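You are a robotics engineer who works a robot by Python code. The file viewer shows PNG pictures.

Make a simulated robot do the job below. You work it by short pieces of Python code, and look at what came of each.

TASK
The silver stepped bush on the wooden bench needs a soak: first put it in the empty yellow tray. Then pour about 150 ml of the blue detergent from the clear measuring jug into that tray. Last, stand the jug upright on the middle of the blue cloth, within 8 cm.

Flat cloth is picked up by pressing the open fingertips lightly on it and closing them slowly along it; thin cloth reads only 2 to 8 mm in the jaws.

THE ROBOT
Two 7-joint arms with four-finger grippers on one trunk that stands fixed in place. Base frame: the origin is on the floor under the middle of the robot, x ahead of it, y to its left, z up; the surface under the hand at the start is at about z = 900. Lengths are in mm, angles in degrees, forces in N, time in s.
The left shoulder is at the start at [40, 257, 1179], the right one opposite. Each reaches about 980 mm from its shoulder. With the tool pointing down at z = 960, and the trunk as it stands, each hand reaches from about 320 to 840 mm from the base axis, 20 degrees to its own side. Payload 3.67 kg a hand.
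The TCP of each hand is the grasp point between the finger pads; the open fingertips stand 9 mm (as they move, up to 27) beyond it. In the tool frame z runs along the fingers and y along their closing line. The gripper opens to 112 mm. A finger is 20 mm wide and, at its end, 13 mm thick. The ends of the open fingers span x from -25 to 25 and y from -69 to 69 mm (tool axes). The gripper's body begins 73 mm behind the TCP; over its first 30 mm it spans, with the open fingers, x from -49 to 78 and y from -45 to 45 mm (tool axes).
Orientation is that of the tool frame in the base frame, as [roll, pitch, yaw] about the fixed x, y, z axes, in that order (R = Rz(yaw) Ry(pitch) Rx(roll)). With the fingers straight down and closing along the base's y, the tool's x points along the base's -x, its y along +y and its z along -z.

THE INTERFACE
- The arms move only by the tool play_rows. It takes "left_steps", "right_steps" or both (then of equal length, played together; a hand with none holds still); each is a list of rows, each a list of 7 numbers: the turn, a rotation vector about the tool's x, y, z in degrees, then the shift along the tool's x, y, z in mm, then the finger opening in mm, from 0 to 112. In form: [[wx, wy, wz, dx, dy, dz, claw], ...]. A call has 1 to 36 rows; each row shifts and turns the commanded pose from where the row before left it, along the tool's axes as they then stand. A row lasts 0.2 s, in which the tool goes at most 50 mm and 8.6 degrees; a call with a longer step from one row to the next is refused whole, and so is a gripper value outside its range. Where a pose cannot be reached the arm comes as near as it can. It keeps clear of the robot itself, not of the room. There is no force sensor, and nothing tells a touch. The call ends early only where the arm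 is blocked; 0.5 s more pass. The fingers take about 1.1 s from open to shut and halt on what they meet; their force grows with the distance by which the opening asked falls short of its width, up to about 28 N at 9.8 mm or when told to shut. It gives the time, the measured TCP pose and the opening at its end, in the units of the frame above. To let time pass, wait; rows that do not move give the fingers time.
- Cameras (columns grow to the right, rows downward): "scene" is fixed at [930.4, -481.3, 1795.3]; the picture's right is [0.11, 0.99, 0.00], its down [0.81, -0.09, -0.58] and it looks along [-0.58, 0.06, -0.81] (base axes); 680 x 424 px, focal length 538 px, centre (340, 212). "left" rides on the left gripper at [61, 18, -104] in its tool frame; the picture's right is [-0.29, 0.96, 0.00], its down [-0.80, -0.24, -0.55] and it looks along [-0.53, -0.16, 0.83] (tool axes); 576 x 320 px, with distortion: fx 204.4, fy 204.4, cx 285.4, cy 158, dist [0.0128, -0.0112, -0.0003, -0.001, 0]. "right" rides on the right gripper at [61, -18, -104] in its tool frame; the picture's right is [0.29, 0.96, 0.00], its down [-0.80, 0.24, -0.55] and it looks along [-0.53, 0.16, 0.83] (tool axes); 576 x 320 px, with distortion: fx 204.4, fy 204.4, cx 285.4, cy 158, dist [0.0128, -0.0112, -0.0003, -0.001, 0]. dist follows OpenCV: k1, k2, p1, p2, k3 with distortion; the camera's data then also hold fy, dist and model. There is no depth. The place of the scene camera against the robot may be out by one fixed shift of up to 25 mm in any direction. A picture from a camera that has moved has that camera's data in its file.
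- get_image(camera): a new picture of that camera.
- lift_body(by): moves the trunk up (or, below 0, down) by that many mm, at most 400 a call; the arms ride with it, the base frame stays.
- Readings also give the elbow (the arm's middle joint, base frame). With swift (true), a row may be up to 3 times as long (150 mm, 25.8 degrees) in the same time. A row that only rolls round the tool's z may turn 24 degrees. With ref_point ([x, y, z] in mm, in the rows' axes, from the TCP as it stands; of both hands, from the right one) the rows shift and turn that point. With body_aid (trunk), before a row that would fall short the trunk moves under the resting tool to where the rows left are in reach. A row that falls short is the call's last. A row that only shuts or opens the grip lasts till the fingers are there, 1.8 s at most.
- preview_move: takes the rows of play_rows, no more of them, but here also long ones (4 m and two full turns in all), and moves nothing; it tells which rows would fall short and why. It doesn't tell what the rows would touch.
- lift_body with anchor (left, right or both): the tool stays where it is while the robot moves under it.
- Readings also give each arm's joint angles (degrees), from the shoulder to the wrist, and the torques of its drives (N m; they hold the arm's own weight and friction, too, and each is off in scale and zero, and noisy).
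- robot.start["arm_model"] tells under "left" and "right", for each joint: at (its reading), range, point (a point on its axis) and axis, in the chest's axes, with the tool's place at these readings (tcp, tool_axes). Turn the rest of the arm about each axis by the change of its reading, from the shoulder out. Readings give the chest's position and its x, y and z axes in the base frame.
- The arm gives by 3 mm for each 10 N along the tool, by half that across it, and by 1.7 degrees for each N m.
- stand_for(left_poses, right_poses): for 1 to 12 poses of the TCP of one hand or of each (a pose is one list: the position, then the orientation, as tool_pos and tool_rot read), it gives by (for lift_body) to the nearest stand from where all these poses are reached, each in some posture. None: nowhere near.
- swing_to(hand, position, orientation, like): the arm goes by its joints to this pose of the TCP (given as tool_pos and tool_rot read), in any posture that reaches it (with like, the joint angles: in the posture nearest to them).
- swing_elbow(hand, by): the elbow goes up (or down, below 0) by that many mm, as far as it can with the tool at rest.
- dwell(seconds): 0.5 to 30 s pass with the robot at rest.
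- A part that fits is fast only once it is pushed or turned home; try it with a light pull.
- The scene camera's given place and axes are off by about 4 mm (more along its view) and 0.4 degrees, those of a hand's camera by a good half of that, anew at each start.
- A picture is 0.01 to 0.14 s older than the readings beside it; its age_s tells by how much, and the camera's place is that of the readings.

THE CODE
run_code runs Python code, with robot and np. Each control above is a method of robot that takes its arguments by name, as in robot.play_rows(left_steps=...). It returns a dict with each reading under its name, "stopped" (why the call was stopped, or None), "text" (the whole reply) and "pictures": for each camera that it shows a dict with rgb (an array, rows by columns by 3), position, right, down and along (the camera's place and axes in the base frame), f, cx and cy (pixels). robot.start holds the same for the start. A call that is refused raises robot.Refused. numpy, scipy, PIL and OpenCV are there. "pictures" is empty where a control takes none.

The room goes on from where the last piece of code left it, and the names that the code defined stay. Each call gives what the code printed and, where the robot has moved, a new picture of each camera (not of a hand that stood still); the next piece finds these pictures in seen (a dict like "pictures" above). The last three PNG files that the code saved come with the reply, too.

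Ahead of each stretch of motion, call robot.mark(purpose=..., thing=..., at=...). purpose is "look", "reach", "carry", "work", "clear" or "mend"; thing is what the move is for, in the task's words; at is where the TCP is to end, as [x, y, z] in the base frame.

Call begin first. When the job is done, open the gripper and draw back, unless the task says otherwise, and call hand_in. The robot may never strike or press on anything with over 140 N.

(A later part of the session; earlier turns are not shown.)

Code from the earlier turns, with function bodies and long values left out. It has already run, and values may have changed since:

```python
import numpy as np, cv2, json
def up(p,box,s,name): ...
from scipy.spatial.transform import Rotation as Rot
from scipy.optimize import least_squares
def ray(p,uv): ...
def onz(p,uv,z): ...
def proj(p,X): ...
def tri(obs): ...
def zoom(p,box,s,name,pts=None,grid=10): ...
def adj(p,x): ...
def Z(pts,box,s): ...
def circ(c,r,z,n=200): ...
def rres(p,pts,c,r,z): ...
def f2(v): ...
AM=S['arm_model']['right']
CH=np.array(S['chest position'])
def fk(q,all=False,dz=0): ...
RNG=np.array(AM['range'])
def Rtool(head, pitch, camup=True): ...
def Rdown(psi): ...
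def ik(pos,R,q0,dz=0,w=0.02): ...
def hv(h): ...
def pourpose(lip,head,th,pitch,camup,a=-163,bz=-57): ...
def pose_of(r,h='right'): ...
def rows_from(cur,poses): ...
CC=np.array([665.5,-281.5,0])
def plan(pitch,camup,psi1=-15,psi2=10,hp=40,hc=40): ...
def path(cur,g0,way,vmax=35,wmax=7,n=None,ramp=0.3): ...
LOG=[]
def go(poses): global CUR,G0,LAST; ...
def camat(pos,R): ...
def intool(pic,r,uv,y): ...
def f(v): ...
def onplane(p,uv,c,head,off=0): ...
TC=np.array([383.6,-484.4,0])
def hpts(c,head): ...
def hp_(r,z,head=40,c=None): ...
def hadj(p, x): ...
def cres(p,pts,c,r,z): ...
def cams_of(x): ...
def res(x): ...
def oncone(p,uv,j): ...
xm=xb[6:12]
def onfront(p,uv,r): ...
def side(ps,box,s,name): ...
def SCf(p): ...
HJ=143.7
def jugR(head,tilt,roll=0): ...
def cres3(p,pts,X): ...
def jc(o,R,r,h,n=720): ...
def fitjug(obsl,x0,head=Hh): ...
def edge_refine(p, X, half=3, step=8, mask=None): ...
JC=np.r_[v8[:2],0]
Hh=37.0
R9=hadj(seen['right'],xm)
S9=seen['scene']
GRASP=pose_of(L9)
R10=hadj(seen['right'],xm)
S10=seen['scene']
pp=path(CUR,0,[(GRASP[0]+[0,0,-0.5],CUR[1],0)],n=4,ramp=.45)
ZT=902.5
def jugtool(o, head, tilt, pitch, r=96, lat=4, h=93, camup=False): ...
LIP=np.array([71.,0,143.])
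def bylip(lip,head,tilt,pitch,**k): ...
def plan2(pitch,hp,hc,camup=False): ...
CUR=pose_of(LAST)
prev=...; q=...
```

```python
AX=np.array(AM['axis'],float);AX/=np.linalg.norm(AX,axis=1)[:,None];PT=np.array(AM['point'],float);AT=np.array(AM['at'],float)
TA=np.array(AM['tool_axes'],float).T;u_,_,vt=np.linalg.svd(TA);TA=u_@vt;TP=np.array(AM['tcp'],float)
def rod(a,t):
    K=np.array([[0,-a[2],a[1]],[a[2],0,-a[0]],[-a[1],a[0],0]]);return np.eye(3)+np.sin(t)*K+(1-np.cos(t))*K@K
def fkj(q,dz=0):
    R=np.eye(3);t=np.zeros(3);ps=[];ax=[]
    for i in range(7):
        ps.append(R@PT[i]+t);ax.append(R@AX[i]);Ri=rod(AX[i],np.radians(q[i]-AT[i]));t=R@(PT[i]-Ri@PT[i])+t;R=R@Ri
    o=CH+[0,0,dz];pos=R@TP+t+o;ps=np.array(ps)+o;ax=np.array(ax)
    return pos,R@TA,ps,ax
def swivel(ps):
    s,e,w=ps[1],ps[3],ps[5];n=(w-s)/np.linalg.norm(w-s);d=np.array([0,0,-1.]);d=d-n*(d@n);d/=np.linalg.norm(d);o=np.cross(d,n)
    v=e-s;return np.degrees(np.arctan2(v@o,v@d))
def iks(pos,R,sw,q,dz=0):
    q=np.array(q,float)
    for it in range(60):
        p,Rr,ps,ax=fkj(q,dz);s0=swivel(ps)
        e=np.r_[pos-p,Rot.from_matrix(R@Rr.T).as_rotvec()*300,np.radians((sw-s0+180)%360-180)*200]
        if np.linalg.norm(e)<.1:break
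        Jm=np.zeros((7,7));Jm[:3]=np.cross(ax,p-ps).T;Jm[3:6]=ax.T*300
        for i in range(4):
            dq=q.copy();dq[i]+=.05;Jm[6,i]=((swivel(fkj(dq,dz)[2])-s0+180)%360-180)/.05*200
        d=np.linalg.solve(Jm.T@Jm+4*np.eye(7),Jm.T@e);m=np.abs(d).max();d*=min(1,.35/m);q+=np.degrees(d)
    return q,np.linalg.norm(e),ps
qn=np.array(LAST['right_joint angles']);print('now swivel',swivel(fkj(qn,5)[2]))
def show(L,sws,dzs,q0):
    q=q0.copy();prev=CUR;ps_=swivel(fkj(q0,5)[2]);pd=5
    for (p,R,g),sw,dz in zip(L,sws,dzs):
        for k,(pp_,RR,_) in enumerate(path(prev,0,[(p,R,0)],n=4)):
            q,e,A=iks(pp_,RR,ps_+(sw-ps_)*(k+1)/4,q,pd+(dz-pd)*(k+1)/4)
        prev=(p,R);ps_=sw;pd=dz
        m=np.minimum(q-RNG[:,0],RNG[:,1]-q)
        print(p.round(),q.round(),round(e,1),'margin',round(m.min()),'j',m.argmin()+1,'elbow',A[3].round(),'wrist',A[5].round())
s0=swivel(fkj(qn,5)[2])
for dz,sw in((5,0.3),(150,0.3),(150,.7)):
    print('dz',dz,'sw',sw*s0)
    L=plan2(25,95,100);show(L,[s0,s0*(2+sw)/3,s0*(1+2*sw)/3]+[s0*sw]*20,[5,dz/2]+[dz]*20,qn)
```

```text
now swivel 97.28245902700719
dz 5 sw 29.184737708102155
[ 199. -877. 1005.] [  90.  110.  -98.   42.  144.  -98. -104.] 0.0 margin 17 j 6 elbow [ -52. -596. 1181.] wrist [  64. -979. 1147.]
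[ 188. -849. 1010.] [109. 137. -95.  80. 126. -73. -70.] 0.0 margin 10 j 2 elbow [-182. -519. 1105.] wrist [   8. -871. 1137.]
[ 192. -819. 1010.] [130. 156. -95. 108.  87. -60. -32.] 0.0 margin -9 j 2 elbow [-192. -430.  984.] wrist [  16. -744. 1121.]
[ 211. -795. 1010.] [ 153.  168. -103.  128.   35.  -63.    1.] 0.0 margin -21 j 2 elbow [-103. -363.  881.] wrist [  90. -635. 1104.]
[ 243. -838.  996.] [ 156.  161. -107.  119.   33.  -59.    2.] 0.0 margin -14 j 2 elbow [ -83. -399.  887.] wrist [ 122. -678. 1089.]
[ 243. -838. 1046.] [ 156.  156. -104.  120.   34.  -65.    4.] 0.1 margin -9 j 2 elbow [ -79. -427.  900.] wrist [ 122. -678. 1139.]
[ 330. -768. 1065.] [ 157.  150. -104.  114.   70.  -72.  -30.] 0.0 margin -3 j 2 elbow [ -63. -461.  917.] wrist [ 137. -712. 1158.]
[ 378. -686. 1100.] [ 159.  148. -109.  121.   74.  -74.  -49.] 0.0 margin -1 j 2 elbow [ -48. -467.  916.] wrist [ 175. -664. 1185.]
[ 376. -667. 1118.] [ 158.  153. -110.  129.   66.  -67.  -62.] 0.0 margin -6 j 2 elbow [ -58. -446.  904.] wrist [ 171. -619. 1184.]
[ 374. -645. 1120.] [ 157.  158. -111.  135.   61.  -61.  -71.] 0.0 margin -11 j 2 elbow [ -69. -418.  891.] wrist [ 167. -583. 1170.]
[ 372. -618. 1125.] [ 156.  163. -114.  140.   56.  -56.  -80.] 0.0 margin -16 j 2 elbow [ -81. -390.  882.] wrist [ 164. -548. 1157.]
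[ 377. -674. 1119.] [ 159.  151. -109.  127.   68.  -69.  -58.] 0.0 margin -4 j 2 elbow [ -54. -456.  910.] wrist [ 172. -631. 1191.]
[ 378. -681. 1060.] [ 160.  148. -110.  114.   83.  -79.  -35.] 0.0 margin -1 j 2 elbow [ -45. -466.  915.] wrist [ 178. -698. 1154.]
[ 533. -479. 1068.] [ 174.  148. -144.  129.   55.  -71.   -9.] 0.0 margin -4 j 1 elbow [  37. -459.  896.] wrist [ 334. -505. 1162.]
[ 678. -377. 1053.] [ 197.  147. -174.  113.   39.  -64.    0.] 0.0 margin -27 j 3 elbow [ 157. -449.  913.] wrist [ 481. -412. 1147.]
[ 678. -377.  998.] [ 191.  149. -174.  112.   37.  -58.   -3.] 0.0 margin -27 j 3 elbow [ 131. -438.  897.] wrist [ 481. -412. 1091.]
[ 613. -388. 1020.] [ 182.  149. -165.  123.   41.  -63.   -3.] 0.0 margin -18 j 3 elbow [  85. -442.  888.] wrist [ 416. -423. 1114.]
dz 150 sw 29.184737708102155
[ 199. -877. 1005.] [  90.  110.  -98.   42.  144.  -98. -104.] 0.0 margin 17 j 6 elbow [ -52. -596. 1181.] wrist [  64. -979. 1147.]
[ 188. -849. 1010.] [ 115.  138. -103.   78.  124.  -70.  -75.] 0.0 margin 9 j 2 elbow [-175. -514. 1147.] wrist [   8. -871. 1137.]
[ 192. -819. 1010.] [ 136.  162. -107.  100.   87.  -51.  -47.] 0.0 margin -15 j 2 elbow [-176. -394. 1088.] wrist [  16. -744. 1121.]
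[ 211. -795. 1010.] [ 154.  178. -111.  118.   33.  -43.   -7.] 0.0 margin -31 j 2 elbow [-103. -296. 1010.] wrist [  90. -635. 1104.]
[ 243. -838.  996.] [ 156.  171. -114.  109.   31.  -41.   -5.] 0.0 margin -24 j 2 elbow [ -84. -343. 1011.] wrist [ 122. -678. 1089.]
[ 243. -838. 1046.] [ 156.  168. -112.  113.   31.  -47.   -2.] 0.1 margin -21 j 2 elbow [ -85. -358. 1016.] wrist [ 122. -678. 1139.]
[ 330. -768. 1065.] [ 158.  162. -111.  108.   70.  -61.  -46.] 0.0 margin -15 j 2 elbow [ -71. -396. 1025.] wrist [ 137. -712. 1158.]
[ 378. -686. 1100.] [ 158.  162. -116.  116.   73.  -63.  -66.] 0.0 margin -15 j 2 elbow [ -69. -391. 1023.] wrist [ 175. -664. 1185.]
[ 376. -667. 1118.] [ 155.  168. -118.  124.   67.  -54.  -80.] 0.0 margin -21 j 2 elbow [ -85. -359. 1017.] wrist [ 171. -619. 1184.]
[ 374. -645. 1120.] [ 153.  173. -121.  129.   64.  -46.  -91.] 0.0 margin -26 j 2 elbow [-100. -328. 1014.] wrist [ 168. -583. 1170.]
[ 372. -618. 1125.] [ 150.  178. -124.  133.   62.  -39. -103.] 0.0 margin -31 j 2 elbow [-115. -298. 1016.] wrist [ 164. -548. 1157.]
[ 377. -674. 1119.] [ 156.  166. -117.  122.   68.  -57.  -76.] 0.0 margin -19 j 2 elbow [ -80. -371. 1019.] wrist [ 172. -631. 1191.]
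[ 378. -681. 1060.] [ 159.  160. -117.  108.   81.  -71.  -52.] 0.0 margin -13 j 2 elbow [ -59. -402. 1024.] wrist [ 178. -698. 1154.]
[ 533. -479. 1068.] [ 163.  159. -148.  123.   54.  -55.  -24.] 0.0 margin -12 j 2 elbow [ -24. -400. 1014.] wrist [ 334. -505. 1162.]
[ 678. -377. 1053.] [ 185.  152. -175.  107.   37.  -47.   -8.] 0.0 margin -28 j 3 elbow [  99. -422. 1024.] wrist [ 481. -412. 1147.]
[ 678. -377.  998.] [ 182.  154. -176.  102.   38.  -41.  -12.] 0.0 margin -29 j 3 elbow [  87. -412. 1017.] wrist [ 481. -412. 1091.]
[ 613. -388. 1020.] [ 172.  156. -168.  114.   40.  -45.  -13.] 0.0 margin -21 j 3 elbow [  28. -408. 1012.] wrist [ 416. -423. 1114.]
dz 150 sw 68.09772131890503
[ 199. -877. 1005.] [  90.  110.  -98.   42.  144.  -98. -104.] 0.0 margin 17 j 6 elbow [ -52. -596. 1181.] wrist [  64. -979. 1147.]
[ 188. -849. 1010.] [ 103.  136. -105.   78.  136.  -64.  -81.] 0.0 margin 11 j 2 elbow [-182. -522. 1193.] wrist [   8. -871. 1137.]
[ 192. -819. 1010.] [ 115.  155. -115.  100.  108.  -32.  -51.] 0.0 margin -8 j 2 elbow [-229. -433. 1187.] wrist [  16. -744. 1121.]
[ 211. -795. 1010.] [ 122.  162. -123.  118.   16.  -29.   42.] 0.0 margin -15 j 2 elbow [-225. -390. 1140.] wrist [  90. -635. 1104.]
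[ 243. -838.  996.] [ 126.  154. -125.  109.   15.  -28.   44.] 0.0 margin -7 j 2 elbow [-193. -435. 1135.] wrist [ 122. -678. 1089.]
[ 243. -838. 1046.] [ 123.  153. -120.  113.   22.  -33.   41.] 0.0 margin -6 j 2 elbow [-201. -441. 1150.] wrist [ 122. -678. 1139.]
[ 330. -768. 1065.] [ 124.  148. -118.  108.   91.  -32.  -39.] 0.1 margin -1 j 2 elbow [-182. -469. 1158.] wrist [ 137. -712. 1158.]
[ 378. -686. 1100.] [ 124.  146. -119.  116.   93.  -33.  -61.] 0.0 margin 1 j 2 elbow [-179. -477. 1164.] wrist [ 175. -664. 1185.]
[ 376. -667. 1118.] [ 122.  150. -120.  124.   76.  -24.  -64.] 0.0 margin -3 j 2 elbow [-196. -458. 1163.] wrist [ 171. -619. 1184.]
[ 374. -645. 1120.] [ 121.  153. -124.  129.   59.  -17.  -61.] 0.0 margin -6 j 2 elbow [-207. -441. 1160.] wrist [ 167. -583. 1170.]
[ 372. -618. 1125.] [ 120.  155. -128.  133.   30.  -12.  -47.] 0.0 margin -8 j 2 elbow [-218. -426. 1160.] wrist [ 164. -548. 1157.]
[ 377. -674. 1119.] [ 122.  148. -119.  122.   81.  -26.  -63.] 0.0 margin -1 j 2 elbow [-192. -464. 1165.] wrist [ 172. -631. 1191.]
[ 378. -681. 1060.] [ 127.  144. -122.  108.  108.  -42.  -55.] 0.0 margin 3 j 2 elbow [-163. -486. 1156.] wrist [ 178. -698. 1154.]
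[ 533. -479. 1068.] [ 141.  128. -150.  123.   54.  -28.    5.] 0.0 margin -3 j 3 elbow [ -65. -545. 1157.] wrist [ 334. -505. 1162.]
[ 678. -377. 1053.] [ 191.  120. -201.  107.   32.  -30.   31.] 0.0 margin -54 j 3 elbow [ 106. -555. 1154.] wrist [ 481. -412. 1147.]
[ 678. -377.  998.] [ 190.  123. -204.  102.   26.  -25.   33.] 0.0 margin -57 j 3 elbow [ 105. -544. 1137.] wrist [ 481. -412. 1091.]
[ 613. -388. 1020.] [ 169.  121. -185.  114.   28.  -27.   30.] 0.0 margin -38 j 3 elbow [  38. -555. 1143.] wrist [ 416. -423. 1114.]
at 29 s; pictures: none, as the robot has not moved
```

```python
def show2(L,sw,dz,q):
    out=[]
    for (p,R,g) in L:
        q,e,A=iks(p,R,sw,q,dz);m=np.minimum(q-RNG[:,0],RNG[:,1]-q);out.append(q)
        print(p.round(),q.round(),round(e,1),'margin',round(m.min()),'j',m.argmin()+1,'elbow',A[3].round(),'wrist',A[5].round())
    return out
qnat=np.array([-24,19,73,119,33,-59,2.])
for pitch,hp,dz,sw in((22,100,125,25),(22,115,125,25)):
    print(pitch,hp,dz,sw);show2(plan2(pitch,hp,100)[3:],sw,dz,qnat)
Bb=JC-hv(Hh)*96
dz=125
pa_=Bb-hv(Hh)*55+[0,0,1020+120];Ra_=Rtool(Hh,40,False)
qa,e,_=iks(pa_,Ra_,97,qn,dz);print('start',qa)
for d,zz,pt in((90,1120,25),(70,1130,30),(60,1150,40)):
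    pb_=Bb-hv(Hh-90)*d+[0,0,zz];Rb_=Rtool(Hh-90,pt,False)
    qb,e,_=iks(pb_,Rb_,28,qnat,dz);print('end',pb_,qb)
    for t in np.linspace(0,1,9):
        p,R,A,_=fkj(qa+(qb-qa)*t,dz);print('   ',p.round(),np.round(R[:,2],2).tolist(),'wrist',A[5].round(),'elbow',A[3].round())
```

```text
22 100 125 25
[ 211. -795. 1010.] [-23.   0.  71. 120.  34. -44. -11.] 0.0 margin 23 j 2 elbow [ -86. -289.  977.] wrist [  87. -631. 1093.]
[ 243. -838.  996.] [-21.   8.  68. 111.  32. -41.  -9.] 0.0 margin 31 j 2 elbow [ -69. -335.  978.] wrist [ 119. -674. 1078.]
[ 243. -838. 1046.] [-21.  11.  70. 115.  31. -48.  -6.] 0.0 margin 29 j 4 elbow [ -69. -352.  983.] wrist [ 119. -674. 1129.]
[ 346. -769. 1065.] [-18.  20.  69. 107.  71. -64. -48.] 0.0 margin 37 j 4 elbow [ -47. -404.  997.] wrist [ 146. -721. 1147.]
[ 394. -684. 1100.] [-17.  20.  65. 113.  78. -69. -71.] 0.0 margin 31 j 4 elbow [ -39. -407.  996.] wrist [ 186. -686. 1176.]
[ 391. -666. 1118.] [-19.  15.  64. 121.  74. -61. -86.] 0.1 margin 23 j 4 elbow [ -54. -377.  987.] wrist [ 178. -644. 1176.]
[ 387. -644. 1120.] [-21.  10.  62. 126.  73. -55. -98.] 0.0 margin 18 j 4 elbow [ -68. -347.  981.] wrist [ 172. -610. 1164.]
[ 382. -617. 1125.] [ -24.    5.   60.  131.   72.  -49. -110.] 0.0 margin 13 j 4 elbow [ -83. -315.  980.] wrist [ 166. -576. 1153.]
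[ 392. -672. 1119.] [-19.  17.  64. 119.  75. -64. -81.] 0.0 margin 25 j 4 elbow [ -49. -389.  990.] wrist [ 180. -655. 1183.]
[ 393. -679. 1060.] [-16.  22.  64. 105.  83. -76. -55.] 0.0 margin 39 j 4 elbow [ -31. -414.  997.] wrist [ 191. -715. 1143.]
[ 537. -478. 1068.] [-13.  19.  34. 122.  57. -58. -29.] 0.0 margin 22 j 4 elbow [  -6. -390.  981.] wrist [ 335. -514. 1151.]
[ 678. -377. 1053.] [  5.  24.   8. 109.  37. -48. -11.] 0.1 margin 35 j 4 elbow [ 102. -406.  991.] wrist [ 476. -412. 1136.]
[ 678. -377.  998.] [  2.  23.   7. 104.  38. -41. -15.] 0.0 margin 40 j 4 elbow [  87. -396.  984.] wrist [ 476. -412. 1081.]
[ 613. -388. 1020.] [ -7.  21.  14. 116.  41. -46. -17.] 0.1 margin 28 j 4 elbow [  32. -391.  979.] wrist [ 411. -424. 1103.]
22 115 125 25
[ 211. -795. 1010.] [-23.   0.  71. 120.  34. -44. -11.] 0.0 margin 23 j 2 elbow [ -86. -289.  977.] wrist [  87. -631. 1093.]
[ 243. -838.  996.] [-21.   8.  68. 111.  32. -41.  -9.] 0.0 margin 31 j 2 elbow [ -69. -335.  978.] wrist [ 119. -674. 1078.]
[ 243. -838. 1046.] [-21.  11.  70. 115.  31. -48.  -6.] 0.0 margin 29 j 4 elbow [ -69. -352.  983.] wrist [ 119. -674. 1129.]
[ 393. -765. 1065.] [-15.  25.  65. 100.  75. -66. -53.] 0.0 margin 44 j 4 elbow [ -23. -433. 1006.] wrist [ 189. -743. 1147.]
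[ 440. -671. 1100.] [-11.  29.  59. 102.  86. -77. -80.] 0.0 margin 38 j 6 elbow [  -1. -450. 1013.] wrist [ 239. -726. 1176.]
[ 432. -654. 1118.] [-15.  23.  60. 110.  85. -69. -96.] 0.1 margin 34 j 4 elbow [ -22. -422.  999.] wrist [ 221. -687. 1176.]
[ 423. -633. 1120.] [ -17.   18.   60.  116.   85.  -64. -108.] 0.0 margin 28 j 4 elbow [ -39. -393.  989.] wrist [ 207. -656. 1164.]
[ 411. -609. 1125.] [ -20.   13.   60.  121.   87.  -59. -121.] 0.0 margin 23 j 4 elbow [ -57. -362.  982.] wrist [ 192. -625. 1153.]
[ 435. -660. 1119.] [-14.  25.  60. 108.  85. -71. -91.] 0.0 margin 36 j 4 elbow [ -15. -433. 1004.] wrist [ 226. -698. 1183.]
[ 438. -666. 1060.] [ -9.  30.  57.  93.  89. -84. -63.] 0.0 margin 31 j 6 elbow [  12. -458. 1017.] wrist [ 252. -753. 1143.]
[ 550. -476. 1068.] [-10.  22.  34. 117.  66. -62. -37.] 0.0 margin 27 j 4 elbow [  14. -404.  985.] wrist [ 354. -538. 1151.]
[ 678. -377. 1053.] [  5.  24.   8. 109.  37. -48. -11.] 0.1 margin 35 j 4 elbow [ 102. -406.  991.] wrist [ 476. -412. 1136.]
[ 678. -377.  998.] [  2.  23.   7. 104.  38. -41. -15.] 0.0 margin 40 j 4 elbow [  87. -396.  984.] wrist [ 476. -412. 1081.]
[ 613. -388. 1020.] [ -7.  21.  14. 116.  41. -46. -17.] 0.1 margin 28 j 4 elbow [  32. -391.  979.] wrist [ 411. -424. 1103.]
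start [  87.   111.   -94.6   43.5  144.5  -98.5 -102.7]
end [ 191.3 -769.7 1120. ] [-26.6   6.3  78.8 132.2  36.6 -62.4  -1.5]
    [ 202. -875. 1140.] [0.61, 0.46, -0.64] wrist [  66. -977. 1282.] elbow [ -55. -596. 1308.]
    [ 384. -794. 1160.] [0.39, 0.49, -0.77] wrist [ 297. -904. 1332.] elbow [  26. -608. 1320.]
    [ 523. -666. 1147.] [0.28, 0.48, -0.83] wrist [ 461. -772. 1331.] elbow [ 100. -604. 1293.]
    [ 605. -534. 1133.] [0.31, 0.49, -0.82] wrist [ 537. -642. 1314.] elbow [ 149. -585. 1236.]
    [ 640. -450. 1139.] [0.46, 0.52, -0.72] wrist [ 539. -566. 1299.] elbow [ 163. -554. 1161.]
    [ 635. -454. 1151.] [0.68, 0.47, -0.57] wrist [ 486. -558. 1277.] elbow [ 138. -513. 1083.]
    [ 577. -546. 1143.] [0.87, 0.21, -0.45] wrist [ 384. -593. 1241.] elbow [  77. -461. 1020.]
    [ 429. -679. 1114.] [0.87, -0.25, -0.43] wrist [ 236. -624. 1208.] elbow [ -10. -399.  986.]
    [ 191. -770. 1120.] [0.55, -0.72, -0.42] wrist [  70. -609. 1214.] elbow [-107. -327.  992.]
end [ 203.4 -785.7 1130. ] [-25.6  13.6  78.8 128.9  35.9 -70.6   1.4]
    [ 202. -875. 1140.] [0.61, 0.46, -0.64] wrist [  66. -977. 1282.] elbow [ -55. -596. 1308.]
    [ 371. -800. 1164.] [0.39, 0.49, -0.78] wrist [ 285. -910. 1336.] elbow [  21. -608. 1321.]
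    [ 504. -685. 1154.] [0.27, 0.46, -0.84] wrist [ 444. -788. 1341.] elbow [  90. -605. 1299.]
    [ 585. -567. 1141.] [0.28, 0.45, -0.85] wrist [ 523. -667. 1329.] elbow [ 138. -590. 1248.]
    [ 622. -490. 1142.] [0.42, 0.46, -0.78] wrist [ 530. -592. 1315.] elbow [ 154. -565. 1178.]
    [ 620. -489. 1149.] [0.62, 0.41, -0.67] wrist [ 482. -580. 1297.] elbow [ 134. -531. 1104.]
    [ 566. -570. 1143.] [0.81, 0.18, -0.56] wrist [ 387. -611. 1266.] elbow [  79. -488. 1041.]
    [ 429. -693. 1121.] [0.82, -0.23, -0.53] wrist [ 248. -642. 1237.] elbow [  -2. -434. 1003.]
    [ 203. -786. 1130.] [0.52, -0.69, -0.5] wrist [  88. -633. 1241.] elbow [ -97. -370. 1001.]
end [ 209.4 -793.7 1150. ] [-24.4  24.1  79.9 124.8  37.3 -86.1   4.6]
    [ 202. -875. 1140.] [0.61, 0.46, -0.64] wrist [  66. -977. 1282.] elbow [ -55. -596. 1308.]
    [ 353. -806. 1170.] [0.39, 0.5, -0.77] wrist [ 267. -917. 1342.] elbow [  13. -607. 1324.]
    [ 473. -706. 1168.] [0.24, 0.46, -0.85] wrist [ 419. -809. 1357.] elbow [  76. -607. 1308.]
    [ 549. -606. 1158.] [0.23, 0.42, -0.88] wrist [ 499. -699. 1353.] elbow [ 122. -597. 1265.]
    [ 585. -541. 1155.] [0.33, 0.39, -0.86] wrist [ 512. -628. 1345.] elbow [ 140. -579. 1204.]
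    [ 584. -537. 1158.] [0.51, 0.34, -0.79] wrist [ 472. -611. 1333.] elbow [ 127. -555. 1137.]
    [ 535. -602. 1152.] [0.68, 0.15, -0.72] wrist [ 385. -635. 1312.] elbow [  81. -522. 1076.]
    [ 413. -707. 1139.] [0.7, -0.2, -0.68] wrist [ 257. -664. 1290.] elbow [   9. -481. 1034.]
    [ 209. -794. 1150.] [0.46, -0.61, -0.64] wrist [ 107. -658. 1292.] elbow [ -81. -429. 1022.]
at 29 s; pictures: none, as the robot has not moved
```

```python
dz=155
out=[]
for d0,z0_,ph0,pt0 in((55,1160,Hh,40),):
  pa_=Bb-hv(Hh)*d0+[0,0,z0_];Ra_=Rtool(ph0,pt0,False)
  qa,e,_=iks(pa_,Ra_,97,qn,dz);print('start',pa_,qa)
  for ph in(37,20,5,-10,-25):
    for pt in(25,40):
      for sw in(25,40,55):
        pb_=Bb-hv(ph)*62+[0,0,1150];Rb_=Rtool(ph,pt,False)
        qb,e,_=iks(pb_,Rb_,sw,np.array([-30,50,70,70,100,-90,-60.]),dz)
        m=np.minimum(qb-RNG[:,0],RNG[:,1]-qb).min()
        T=np.array([fkj(qa+(qb-qa)*t,dz)[0] for t in np.linspace(0,1,21)])
        ln=np.linalg.norm(np.diff(T,axis=0),axis=1).sum()
        dev=np.linalg.norm(T-np.linspace(pa_,pb_,21),axis=1).max()
        print(ph,pt,sw,qb.round(),'e',round(e,1),'m',round(m),'len',round(ln),'dev',round(dev),'zmin',round(T[:,2].min()),'ymin',round(T[:,1].min()))
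```

```text
start [ 201.6 -874.7 1160. ] [  89.   110.8  -96.8   43.3  144.1  -98.1 -103.3]
37 25 25 [ -17.   71.   82.   22.   87. -121. -103.] e 0.0 m -6 len 455 dev 213 zmin 1150 ymin -882
37 25 40 [ -27.   72.   76.   22.  102. -118. -103.] e 0.0 m -3 len 455 dev 207 zmin 1150 ymin -881
37 25 55 [ -36.   73.   71.   22.  116. -115. -104.] e 0.0 m 0 len 455 dev 201 zmin 1150 ymin -880
37 40 25 [ -19.   66.   83.   41.   77. -120.  -97.] e 0.0 m -5 len 515 dev 241 zmin 1150 ymin -879
37 40 40 [ -32.   66.   81.   41.   92. -115.  -96.] e 0.0 m 0 len 526 dev 238 zmin 1150 ymin -879
37 40 55 [ -46.   67.   80.   41.  106. -110.  -97.] e 0.0 m 5 len 538 dev 235 zmin 1144 ymin -879
20 25 25 [ -25.   49.   90.   60.   95. -108.  -78.] e 0.0 m 7 len 732 dev 346 zmin 1150 ymin -875
20 25 40 [ -37.   50.   86.   60.  108. -101.  -80.] e 0.0 m 14 len 747 dev 345 zmin 1143 ymin -875
20 25 55 [-49.  50.  83.  60. 121. -94. -82.] e 0.0 m 17 len 760 dev 342 zmin 1119 ymin -875
20 40 25 [ -24.   51.   89.   66.   82. -111.  -75.] e 0.0 m 4 len 710 dev 337 zmin 1150 ymin -875
20 40 40 [ -38.   51.   87.   66.   95. -103.  -75.] e 0.0 m 12 len 730 dev 337 zmin 1140 ymin -875
20 40 55 [-52.  52.  86.  66. 107. -96. -77.] e 0.0 m 14 len 750 dev 337 zmin 1113 ymin -875
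5 25 25 [-26.  37.  92.  80.  92. -95. -65.] e 0.0 m 20 len 890 dev 426 zmin 1150 ymin -875
5 25 40 [-39.  37.  88.  80. 104. -86. -66.] e 0.0 m 27 len 909 dev 427 zmin 1134 ymin -875
5 25 55 [-51.  38.  85.  80. 117. -78. -69.] e 0.0 m 15 len 927 dev 426 zmin 1101 ymin -875
5 40 25 [ -26.   41.   91.   83.   80. -102.  -60.] e 0.0 m 13 len 840 dev 402 zmin 1150 ymin -875
5 40 40 [-39.  41.  89.  83.  92. -93. -59.] e 0.0 m 22 len 863 dev 404 zmin 1131 ymin -875
5 40 55 [-53.  41.  87.  83. 103. -84. -61.] e 0.0 m 13 len 886 dev 405 zmin 1096 ymin -875
-10 25 25 [-25.  27.  91.  96.  85. -84. -52.] e 0.0 m 31 len 1018 dev 489 zmin 1150 ymin -875
-10 25 40 [-39.  27.  88.  96.  96. -73. -52.] e 0.0 m 27 len 1036 dev 491 zmin 1129 ymin -875
-10 25 55 [-52.  28.  85.  96. 107. -63. -54.] e 0.1 m 14 len 1054 dev 491 zmin 1091 ymin -875
-10 40 25 [-25.  33.  90.  97.  73. -94. -46.] e 0.1 m 21 len 943 dev 453 zmin 1150 ymin -875
-10 40 40 [-39.  33.  89.  97.  84. -84. -43.] e 0.0 m 27 len 964 dev 455 zmin 1126 ymin -875
-10 40 55 [-53.  33.  87.  97.  95. -73. -43.] e 0.1 m 13 len 987 dev 457 zmin 1085 ymin -875
-25 25 25 [-24.  19.  89. 110.  73. -74. -38.] e 0.0 m 34 len 1121 dev 537 zmin 1150 ymin -875
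-25 25 40 [-38.  19.  86. 110.  81. -62. -35.] e 0.0 m 28 len 1131 dev 537 zmin 1125 ymin -875
-25 25 55 [-52.  20.  83. 110.  90. -51. -34.] e 0.0 m 14 len 1143 dev 535 zmin 1081 ymin -875
-25 40 25 [-24.  26.  88. 109.  63. -88. -30.] e 0.0 m 27 len 1019 dev 489 zmin 1149 ymin -875
-25 40 40 [-39.  27.  87. 109.  72. -77. -26.] e 0.0 m 27 len 1034 dev 490 zmin 1122 ymin -875
-25 40 55 [-53.  27.  86. 109.  81. -66. -23.] e 0.0 m 13 len 1052 dev 490 zmin 1076 ymin -875
at 29 s; pictures: none, as the robot has not moved
```

```python
CUR=pose_of(LAST);p0,R0=CUR
robot.mark(purpose="mend",thing="clear measuring jug (handle)",at=[216,-863,1176])
zt=R0[:,2]
r=go([(p0,R0,40),(p0-zt*5,R0,40),(p0-zt*18,R0,40),(p0-zt*34,R0,40),(p0-zt*45,R0,40)])
r=robot.lift_body(by=160);LAST=r;LOG.append(r);print(r['text'])
```

```text
t 30.3 n 5 stopped None pos [ 215.8 -862.2 1014.5] err [-1.4  0.3 -0. ] rot err [0. 0. 0.] w 39.5 q [88.5, 114.4, -93.8, 51.6, 142.9, -94.9, -99.3] chest [3.4, -3.4, 1183.3]
t: 32.8
left_tool_pos: [507.8, -26.7, 1324.1]
left_tool_rot: [179.9, -0.1, -179.9]
left_gripper_width: 112.1
left_joint angles: [100.9, 17.8, -74.9, 89.9, -79.1, 108.1, -104.8]
left_joint torques: [26.44, -1.07, 11.41, -2.69, -0.12, 0.08, -0.07]
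left_elbow: [378.9, 334.9, 1420.7]
right_tool_pos: [216.7, -862.0, 1174.3]
right_tool_rot: [179.9, 50.0, -143.2]
right_gripper_width: 39.5
right_joint angles: [87.6, 114.4, -93.8, 51.7, 143.6, -94.7, -99.5]
right_joint torques: [-2.2, 0.04, 8.78, -0.06, 1.42, -0.11, 0.0]
right_elbow: [-74.4, -587.8, 1345.9]
trunk travel left (down, up): [-465.0, 49.0]
chest position: [5.7, -3.6, 1344.7]
chest axes: [[1.0, 0.0, -0.003], [0.0, 1.0, 0.0031], [0.003, -0.0031, 1.0]]
at 33 s; pictures: scene, right, left
```

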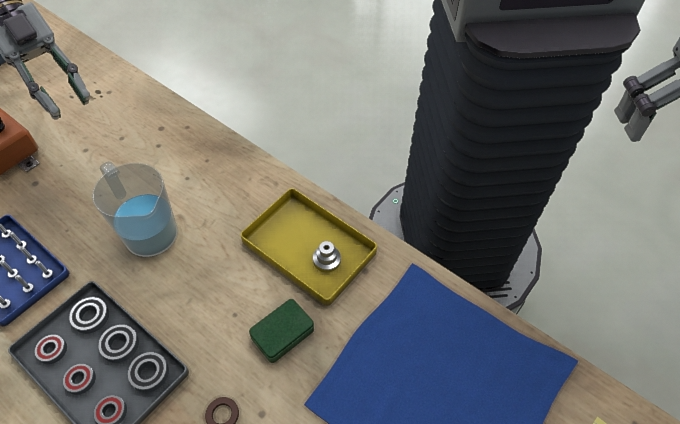

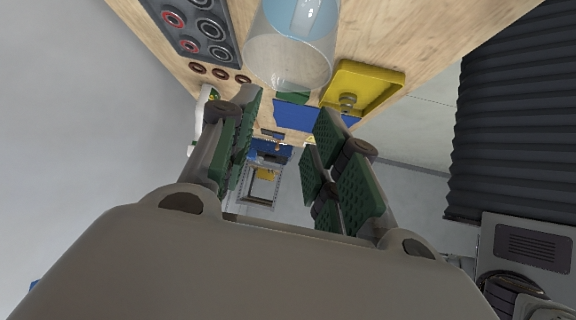

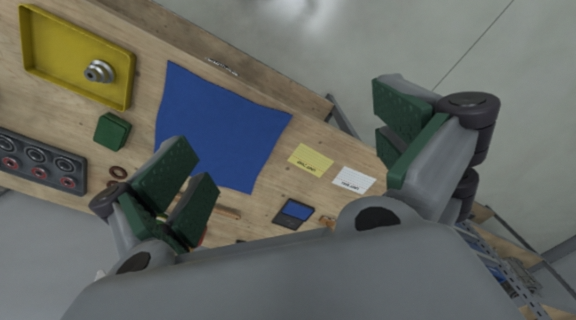

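```python
S12=seen['scene'];R12=hadj(seen['right'],xm)
zoom(S12,(70,135,190,265),7,'a.png',proj(SCf(S12),np.r_[jc(np.array([322.2,-783.8,903]),np.eye(3),49.8,.5,50),jc(np.array([322.2,-783.8,903]),np.eye(3),58,HJ,50),hpts(JC+hv(Hh)*1.5,Hh)+[0,0,5]]))
dz=166
pb_=Bb-hv(Hh-90)*72+[0,0,1160];Rb_=Rtool(Hh-90,22,False)
qb,e,A=iks(pb_,Rb_,25,qnat,dz);print(pb_,qb,e,A[3])
robot.mark(purpose="mend",thing="clear measuring jug (handle)",at=list(pb_.round()))
try:
    r=robot.swing_to(hand='right',position=[float(v) for v in pb_],orientation=[float(v) for v in Rot.from_matrix(Rb_).as_euler('xyz',degrees=True)],like=[float(v) for v in qb])
    LAST=r;LOG.append(r);print(r['text'])
except robot.Refused as ex: print('refused',ex)
```

```text
[ 202.2 -784.1 1160. ] [-23.4   6.5  77.9 129.7  35.2 -59.   -4. ] 3.680464347872142e-05 [ -89.2 -328.2 1025.5]
t: 43.9
left_tool_pos: [507.6, -26.7, 1325.9]
left_tool_rot: [179.9, -0.1, -179.9]
left_gripper_width: 112.1
left_joint angles: [101.3, 17.6, -75.1, 89.5, -78.9, 108.1, -104.9]
left_joint torques: [25.92, -0.39, 11.01, -2.38, -0.23, -0.02, -0.04]
left_elbow: [372.1, 333.6, 1419.7]
right_tool_pos: [202.9, -784.8, 1159.4]
right_tool_rot: [179.8, 67.7, 126.9]
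right_gripper_width: 39.5
right_joint angles: [-59.5, 16.0, 73.5, 130.3, 33.4, -40.7, 31.2]
right_joint torques: [-7.27, 5.75, 9.08, 6.69, -0.33, 1.63, -0.09]
right_elbow: [-238.7, -382.7, 1169.2]
trunk travel left (down, up): [-465.0, 49.0]
chest position: [3.5, -3.1, 1343.2]
chest axes: [[1.0, 0.0, -0.0024], [0.0, 1.0, 0.0019], [0.0024, -0.0019, 1.0]]
at 44 s; pictures: scene, right, a.png
```

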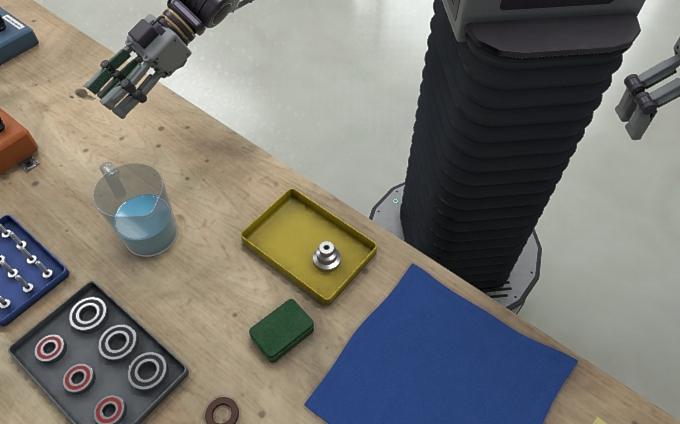

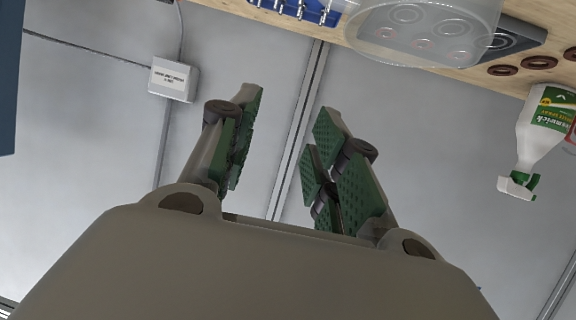

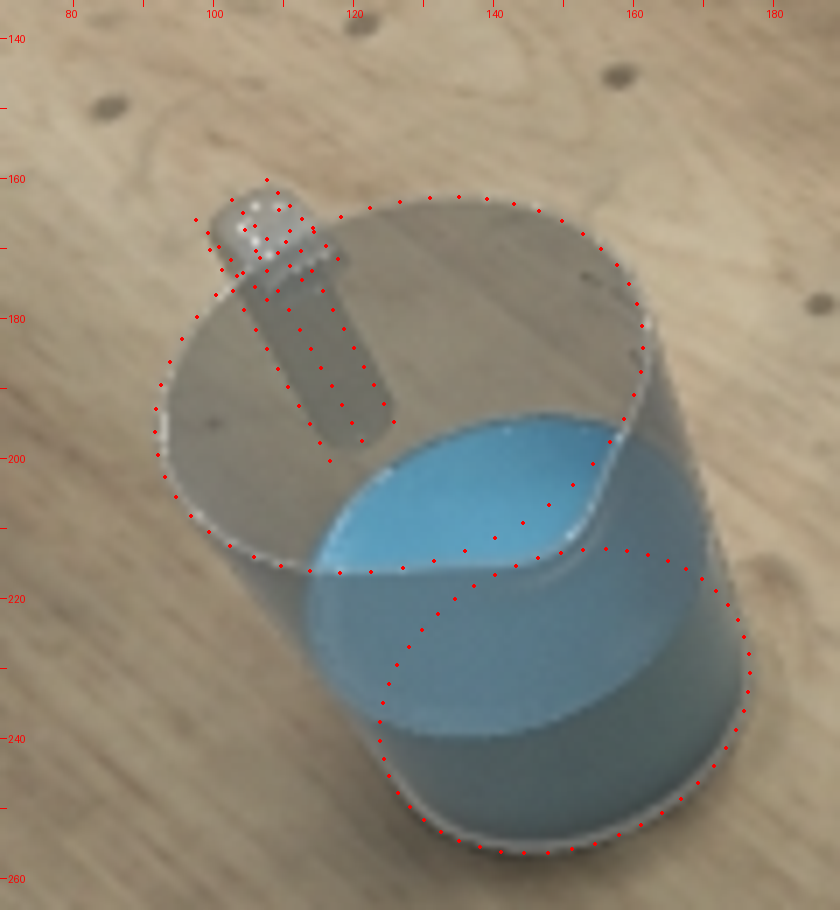

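```python
CUR=pose_of(LAST)
for pitch,hp,hc in((22,100,100),(22,110,100),(15,105,100)):
    L=plan2(pitch,hp,hc)[3:]
    print(pitch,hp,hc,robot.preview_move(right_steps=rows_from(CUR,L))['text'])
q=np.array(LAST['right_joint angles']);prev=CUR
for p,R,g in plan2(20,105,100)[3:]:
    for pp_,RR,_ in path(prev,0,[(p,R,0)],n=5):
        q,e=ik(pp_,RR,q,dz=165,w=.2)
    prev=(p,R);A=fk(q,True,165)[2];print(p,q,round(e,1),'elbow',A[3],'wrist',A[5])
```

```text
22 100 100 every row is in reach
22 110 100 every row is in reach
15 105 100 every row is in reach
[ 210.6 -795.3 1010. ] [-46.7  10.   57.4 115.8  17.3 -24.2  27.2] 0.0 elbow [-196.2 -344.  1097.5] wrist [  85.3 -629.1 1085.8]
[ 243.1 -838.4  995.5] [-41.3  17.3  55.9 106.3  17.  -23.7  27. ] 0.0 elbow [-162.3 -385.9 1086.1] wrist [ 117.8 -672.2 1071.3]
[ 243.1 -838.4 1045.5] [-44.5  19.2  59.5 111.4  20.4 -28.9  28. ] 0.0 elbow [-174.1 -398.1 1102.5] wrist [ 117.8 -672.2 1121.3]
[ 361.7 -768.6 1064.7] [-46.5  33.3  58.  101.1 101.2 -33.7 -55.7] 0.3 elbow [-149.9 -471.8 1139.8] wrist [ 157.2 -729.3 1140.4]
[ 409.8 -681.3 1100.3] [-41.3  34.5  56.4 105.6 106.2 -45.7 -83.1] 0.0 elbow [-127.  -477.2 1126. ] wrist [ 200.5 -704.3 1169. ]
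[ 404.9 -662.9 1117.7] [-41.2  28.5  56.7 113.3  99.9 -39.6 -97.5] 0.0 elbow [-141.  -447.6 1109.8] wrist [ 190.  -665.1 1171.4]
[ 399.  -641.1 1120.1] [ -40.7   22.9   55.4  118.4   97.1  -35.9 -110. ] 0.0 elbow [-149.8 -417.1 1094.3] wrist [ 181.4 -632.9 1160.4]
[ 392.1 -615.3 1124.8] [ -40.1   16.9   54.1  123.2   95.9  -33.2 -123.3] 0.0 elbow [-156.7 -383.  1080.3] wrist [ 172.7 -600.3 1150.9]
[ 406.6 -669.3 1119. ] [-41.6  30.6  57.3 111.6 101.4 -41.2 -92.9] 0.0 elbow [-138.  -458.3 1116.5] wrist [ 192.9 -676.1 1177.1]
[ 408.4 -676.  1060. ] [-40.7  37.9  52.7  97.8 114.9 -52.2 -69.1] 0.0 elbow [-115.3 -492.1 1133. ] wrist [ 207.3 -729.9 1135.8]
[ 541.4 -477.5 1068. ] [-32.5  45.3  26.8 117.4  72.4 -26.9 -22.5] 0.5 elbow [ -62.4 -516.  1128.6] wrist [ 338.1 -523.2 1143.6]
[ 678.2 -376.7 1053. ] [  1.8  30.9   2.4 105.4  38.4 -36.3  -6.4] 0.1 elbow [  82.2 -437.4 1044.1] wrist [ 473.2 -413.  1128.8]
[ 678.2 -376.7  997.5] [  0.3  30.1  -0.1  99.9  39.9 -29.2  -9.9] 0.0 elbow [  74.3 -432.3 1040.1] wrist [ 473.3 -412.9 1073.3]
[ 613.2 -388.2 1020.5] [-11.9  32.3   7.4 112.2  41.2 -31.   -7.9] 0.0 elbow [  10.9 -447.1 1048.8] wrist [ 408.3 -424.4 1096.3]
at 44 s; pictures: scene
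```

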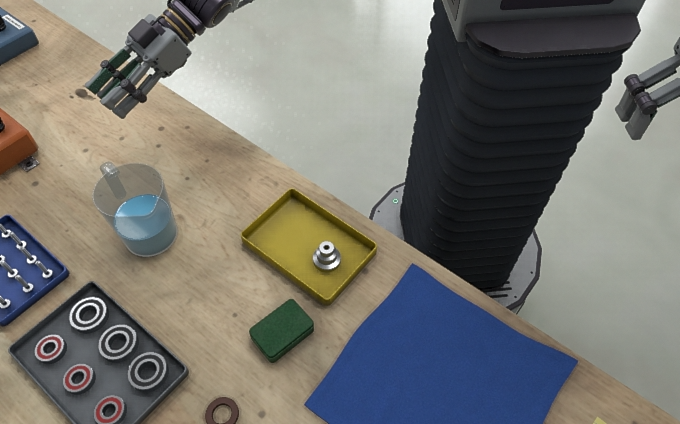

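```python
PITCH=18
JC=np.array([322.8,-783.4,0]);Bb=JC-hv(Hh)*96
robot.mark(purpose="reach",thing="clear measuring jug (handle)",at=list((Bb+hv(Hh+90)*4+[0,0,996]).round()))
pre=Bb+hv(Hh+90)*58+[0,0,1004]
r=go(path(CUR,40,[(Bb+hv(Hh+90)*70+[0,0,1050],Rtool(Hh-90,19,False),36),(pre,Rtool(Hh-90,PITCH,False),34)],vmax=32))
```

```text
t 46.0 n 9 stopped None pos [ 211.9 -796.3 1005.4] err [ 0.7 -1.4  1.4] rot err [-0.2 -0.  -0.1] w 34.8 q [-41.7, 6.0, 59.0, 115.1, 22.5, -22.5, 16.0] chest [3.1, -2.3, 1343.8]
at 46 s; pictures: scene, right
```

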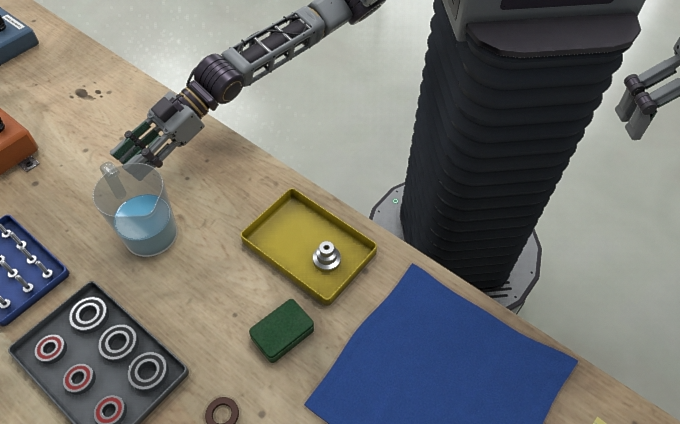

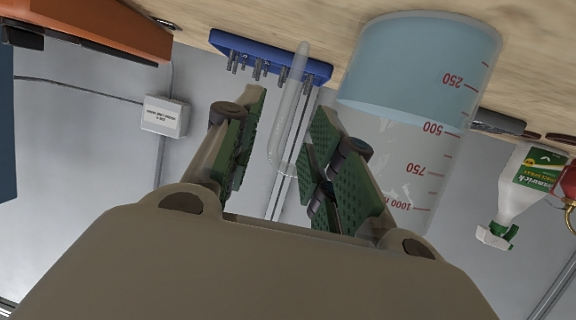

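```python
R13=hadj(seen['right'],xm);L13=LAST;S13=seen['scene']
zoom(R13,(245,30,365,210),6,'a.png')
zoom(R13,(325,0,515,240),5,'b.png')
pts=np.r_[circ(JC,49.8,ZT+.5,60),circ(JC,58,ZT+HJ,60),circ(JC,51.7,ZT+60.5,60)]
zoom(R13,(245,0,515,250),4,'c.png',proj(R13,pts))
```

```text
at 46 s; pictures: a.png, b.png, c.png
```

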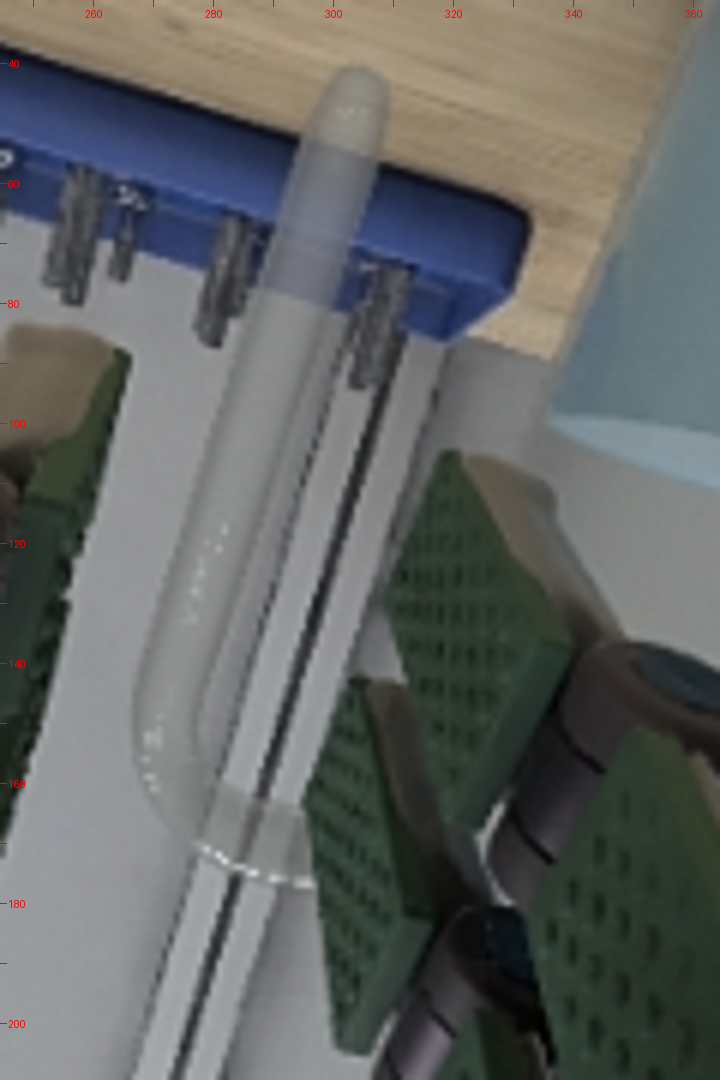

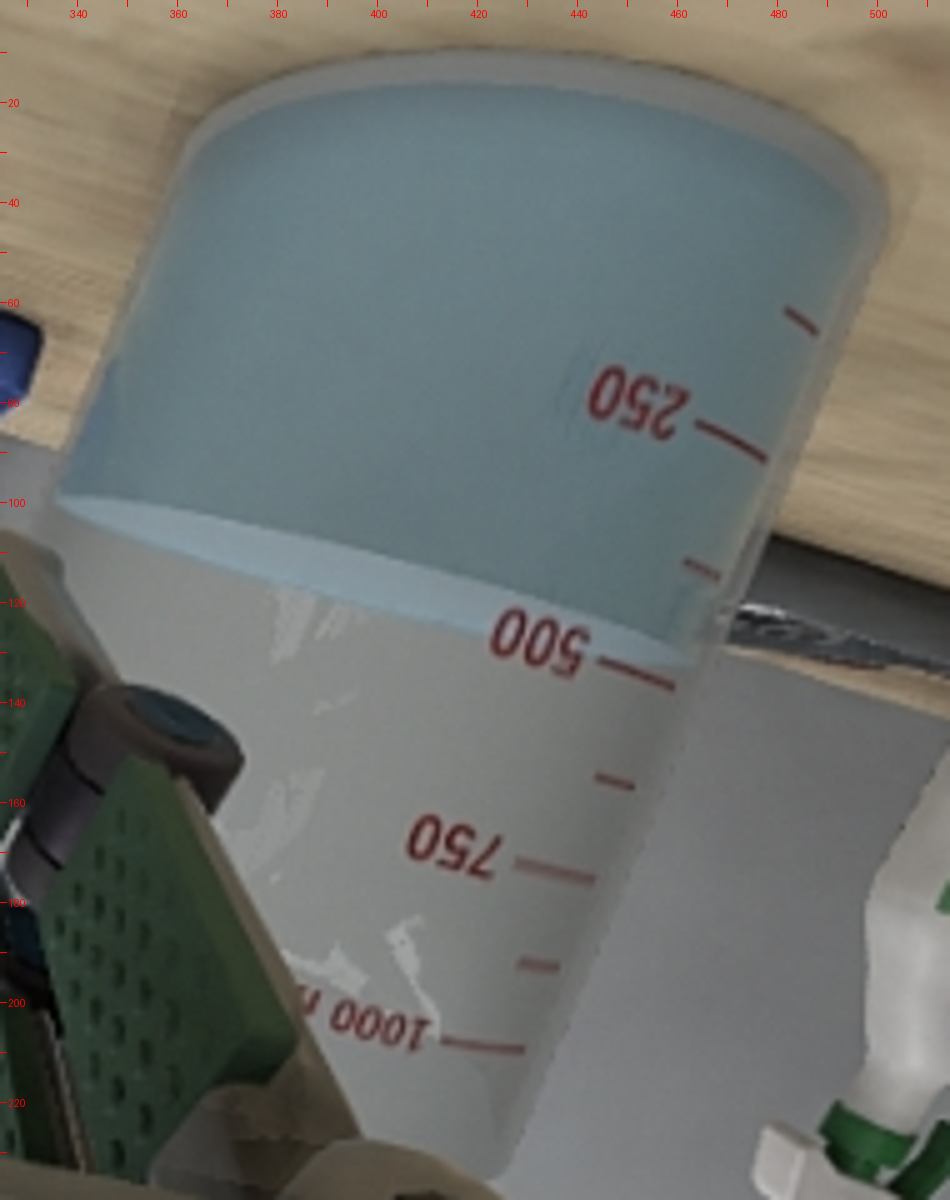

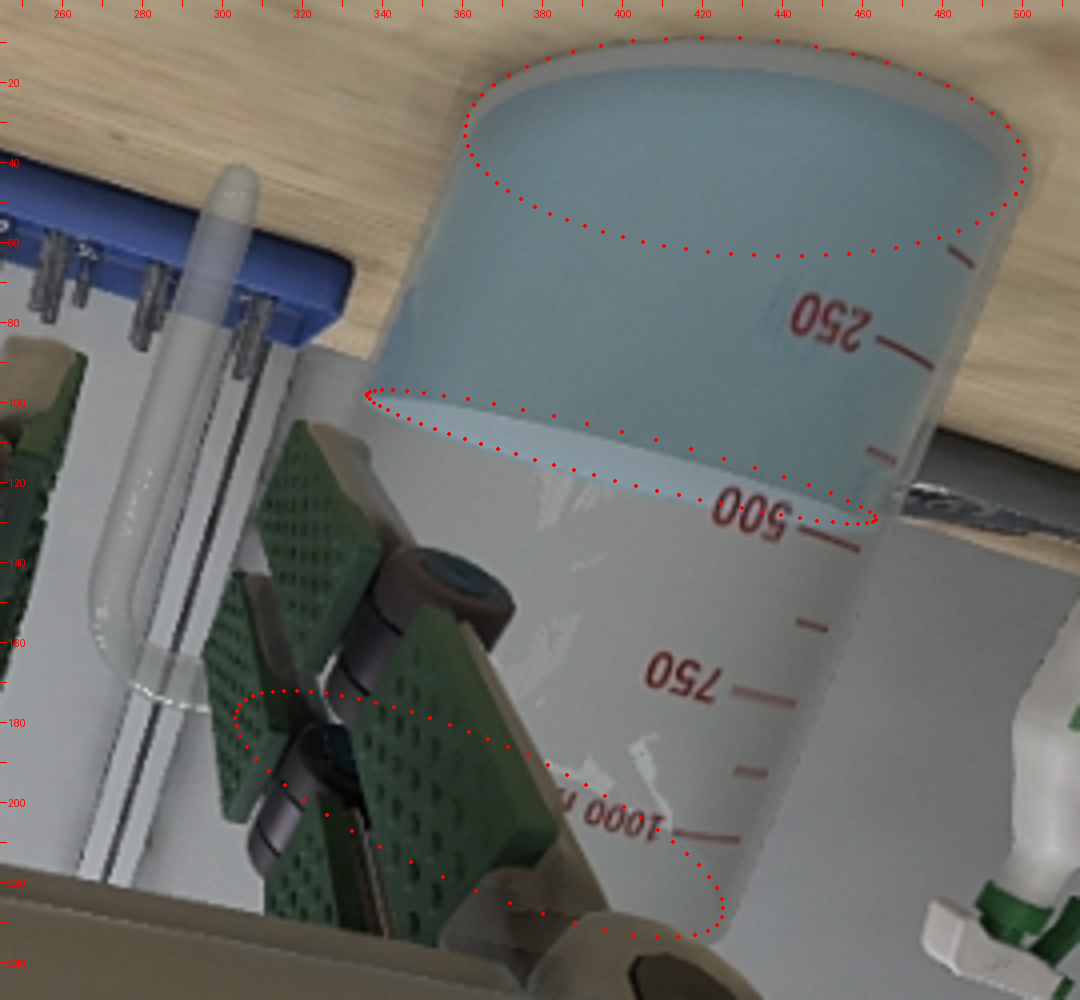

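```python
bx=(245,30)
for name,qs in dict(outer=[(305,130),(255,300),(195,490),(147,645),(134,720),(150,810),(200,850),(275,880)],inner=[(385,140),(330,320),(268,500),(215,650),(199,720),(210,770),(250,795),(300,808)],end=[(355,66)],wall=[(678,80),(615,230),(560,355)]).items():
    print(name,[onplane(R13,q,JC,Hh).round(1).tolist() for q in Z(qs,bx,6)])
bx2=(325,0)
marks=dict(zip((125,250,375,500,625,750,875,1000),zip(Z([(786,311),(697,424),(685,563),(599,661),(597,777),(517,863),(519,965),(442,1042)],bx2,5),Z([(818,332),(765,458),(719,577),(675,686),(634,786),(595,879),(559,967),(524,1050)],bx2,5))))
jj=np.array([*JC[:2],49.8,58,ZT+HJ,0,0,ZT])
MK={}
for k,(a,b_) in marks.items():
    A_=oncone(R13,a,jj);B_=oncone(R13,b_,jj);MK[k]=(A_[2]-ZT,B_[2]-ZT);print(k,round(A_[2]-ZT,1),round(B_[2]-ZT,1),np.degrees(np.arctan2(*(A_-JC)[1::-1])).round(),np.degrees(np.arctan2(*(B_-JC)[1::-1])).round())
near=Z([(120,500),(200,514),(300,538),(400,565),(480,588),(610,627),(660,645)],bx2,5);far=Z([(100,520),(200,555),(300,586),(400,613),(470,632),(660,665)],bx2,5)
def rin(h): return 48.0+0.065*h
for nm,pts in(('near',near),('far',far)):
    s=least_squares(lambda v:cres3(R13,pts,circ(JC,rin(v[0])-.3,ZT+v[0],1440)),[61.5]);print(nm,s.x,s.fun)
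fl=Z([(250,112),(330,91),(430,82),(530,85),(630,101),(730,133),(810,178)],bx2,5)
s=least_squares(lambda v:cres3(R13,fl,circ(JC,v[1],ZT+v[0],1440)),[3,47.5]);print('floor',s.x,s.fun)
```

```text
outer [[-98.6, 940.1], [-99.2, 962.2], [-100.5, 988.8], [-101.5, 1012.0], [-100.5, 1023.4], [-94.7, 1036.4], [-85.7, 1040.7], [-73.0, 1042.7]]
inner [[-88.0, 938.2], [-88.5, 961.8], [-90.1, 987.4], [-91.7, 1010.2], [-91.2, 1021.0], [-87.6, 1028.0], [-80.6, 1030.3], [-72.5, 1030.4]]
end [[-94.4, 931.0]]
wall [[-51.9, 919.6], [-53.7, 939.5], [-55.7, 957.1]]
125 20.3 19.4 112.0 100.0
250 36.8 36.1 120.0 102.0
375 52.5 52.0 112.0 101.0
500 67.7 67.3 121.0 101.0
625 82.1 81.9 112.0 101.0
750 96.1 96.0 121.0 101.0
875 110.1 109.8 112.0 101.0
1000 123.1 123.3 121.0 102.0
near [62.7] [-0.9 -0.8 -0.2  0.4  0.7  0.4  0.1]
far [61.5] [ 0.8  0.8  0.3 -0.  -0.6 -1. ]
floor [ 3.4 47.3] [-1.2 -0.6 -0.2 -0.2  0.1  0.7  0.8]
at 46 s; pictures: none, as the robot has not moved
```

```python
CUR=pose_of(LAST);Rg=Rtool(Hh-90,PITCH,False)
def hq(r,lat,z): return JC-hv(Hh)*r+hv(Hh+90)*lat+[0,0,z]
r=go(path(CUR,34,[(hq(99,42,997),Rg,28),(hq(99,6,994.5),Rg,28)],vmax=14))
```

```text
t 47.9 n 7 stopped None pos [ 237.6 -836.1  995.3] err [-2.5  2.1  0.8] rot err [ 0.3 -0.4  0. ] w 27.6 q [-36.4, 12.1, 58.4, 106.9, 21.5, -22.1, 15.7] chest [3.3, -2.3, 1343.8]
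at 48 s; pictures: scene, right
```

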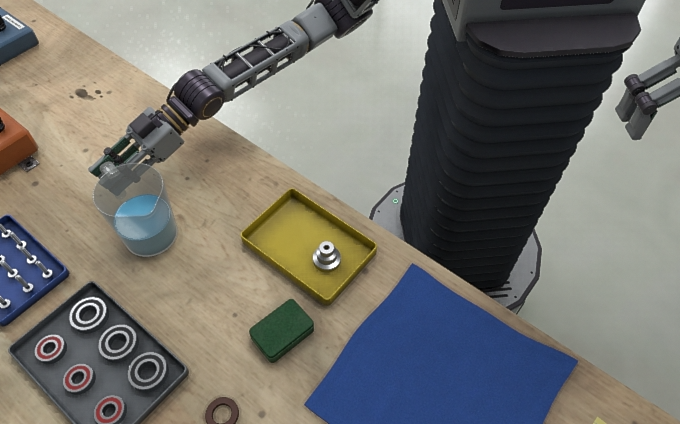

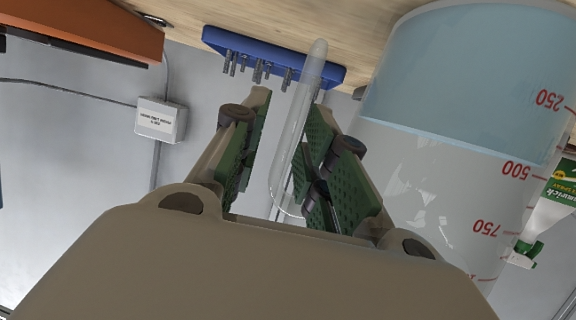

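```python
R14=hadj(seen['right'],xm);L14=LAST
CUR=pose_of(LAST)
r=go([(hq(97,6,995),Rg,28),(hq(95.8,4.5,995),Rg,0),(hq(95.8,4.5,995),Rg,0),(hq(95.8,4.5,995),Rg,0)])
print(r['right_joint torques'])
```

```text
t 48.9 n 4 stopped None pos [ 244.6 -839.2  994.4] err [ 1.  -1.7 -0.6] rot err [-0.3 -0.   0.8] w 9.9 q [-36.4, 13.2, 58.0, 106.3, 22.7, -22.4, 16.0] chest [2.7, -2.3, 1343.8]
[-3.32, 11.65, 4.68, 10.2, -0.08, 1.32, -0.45]
at 49 s; pictures: scene, right
```

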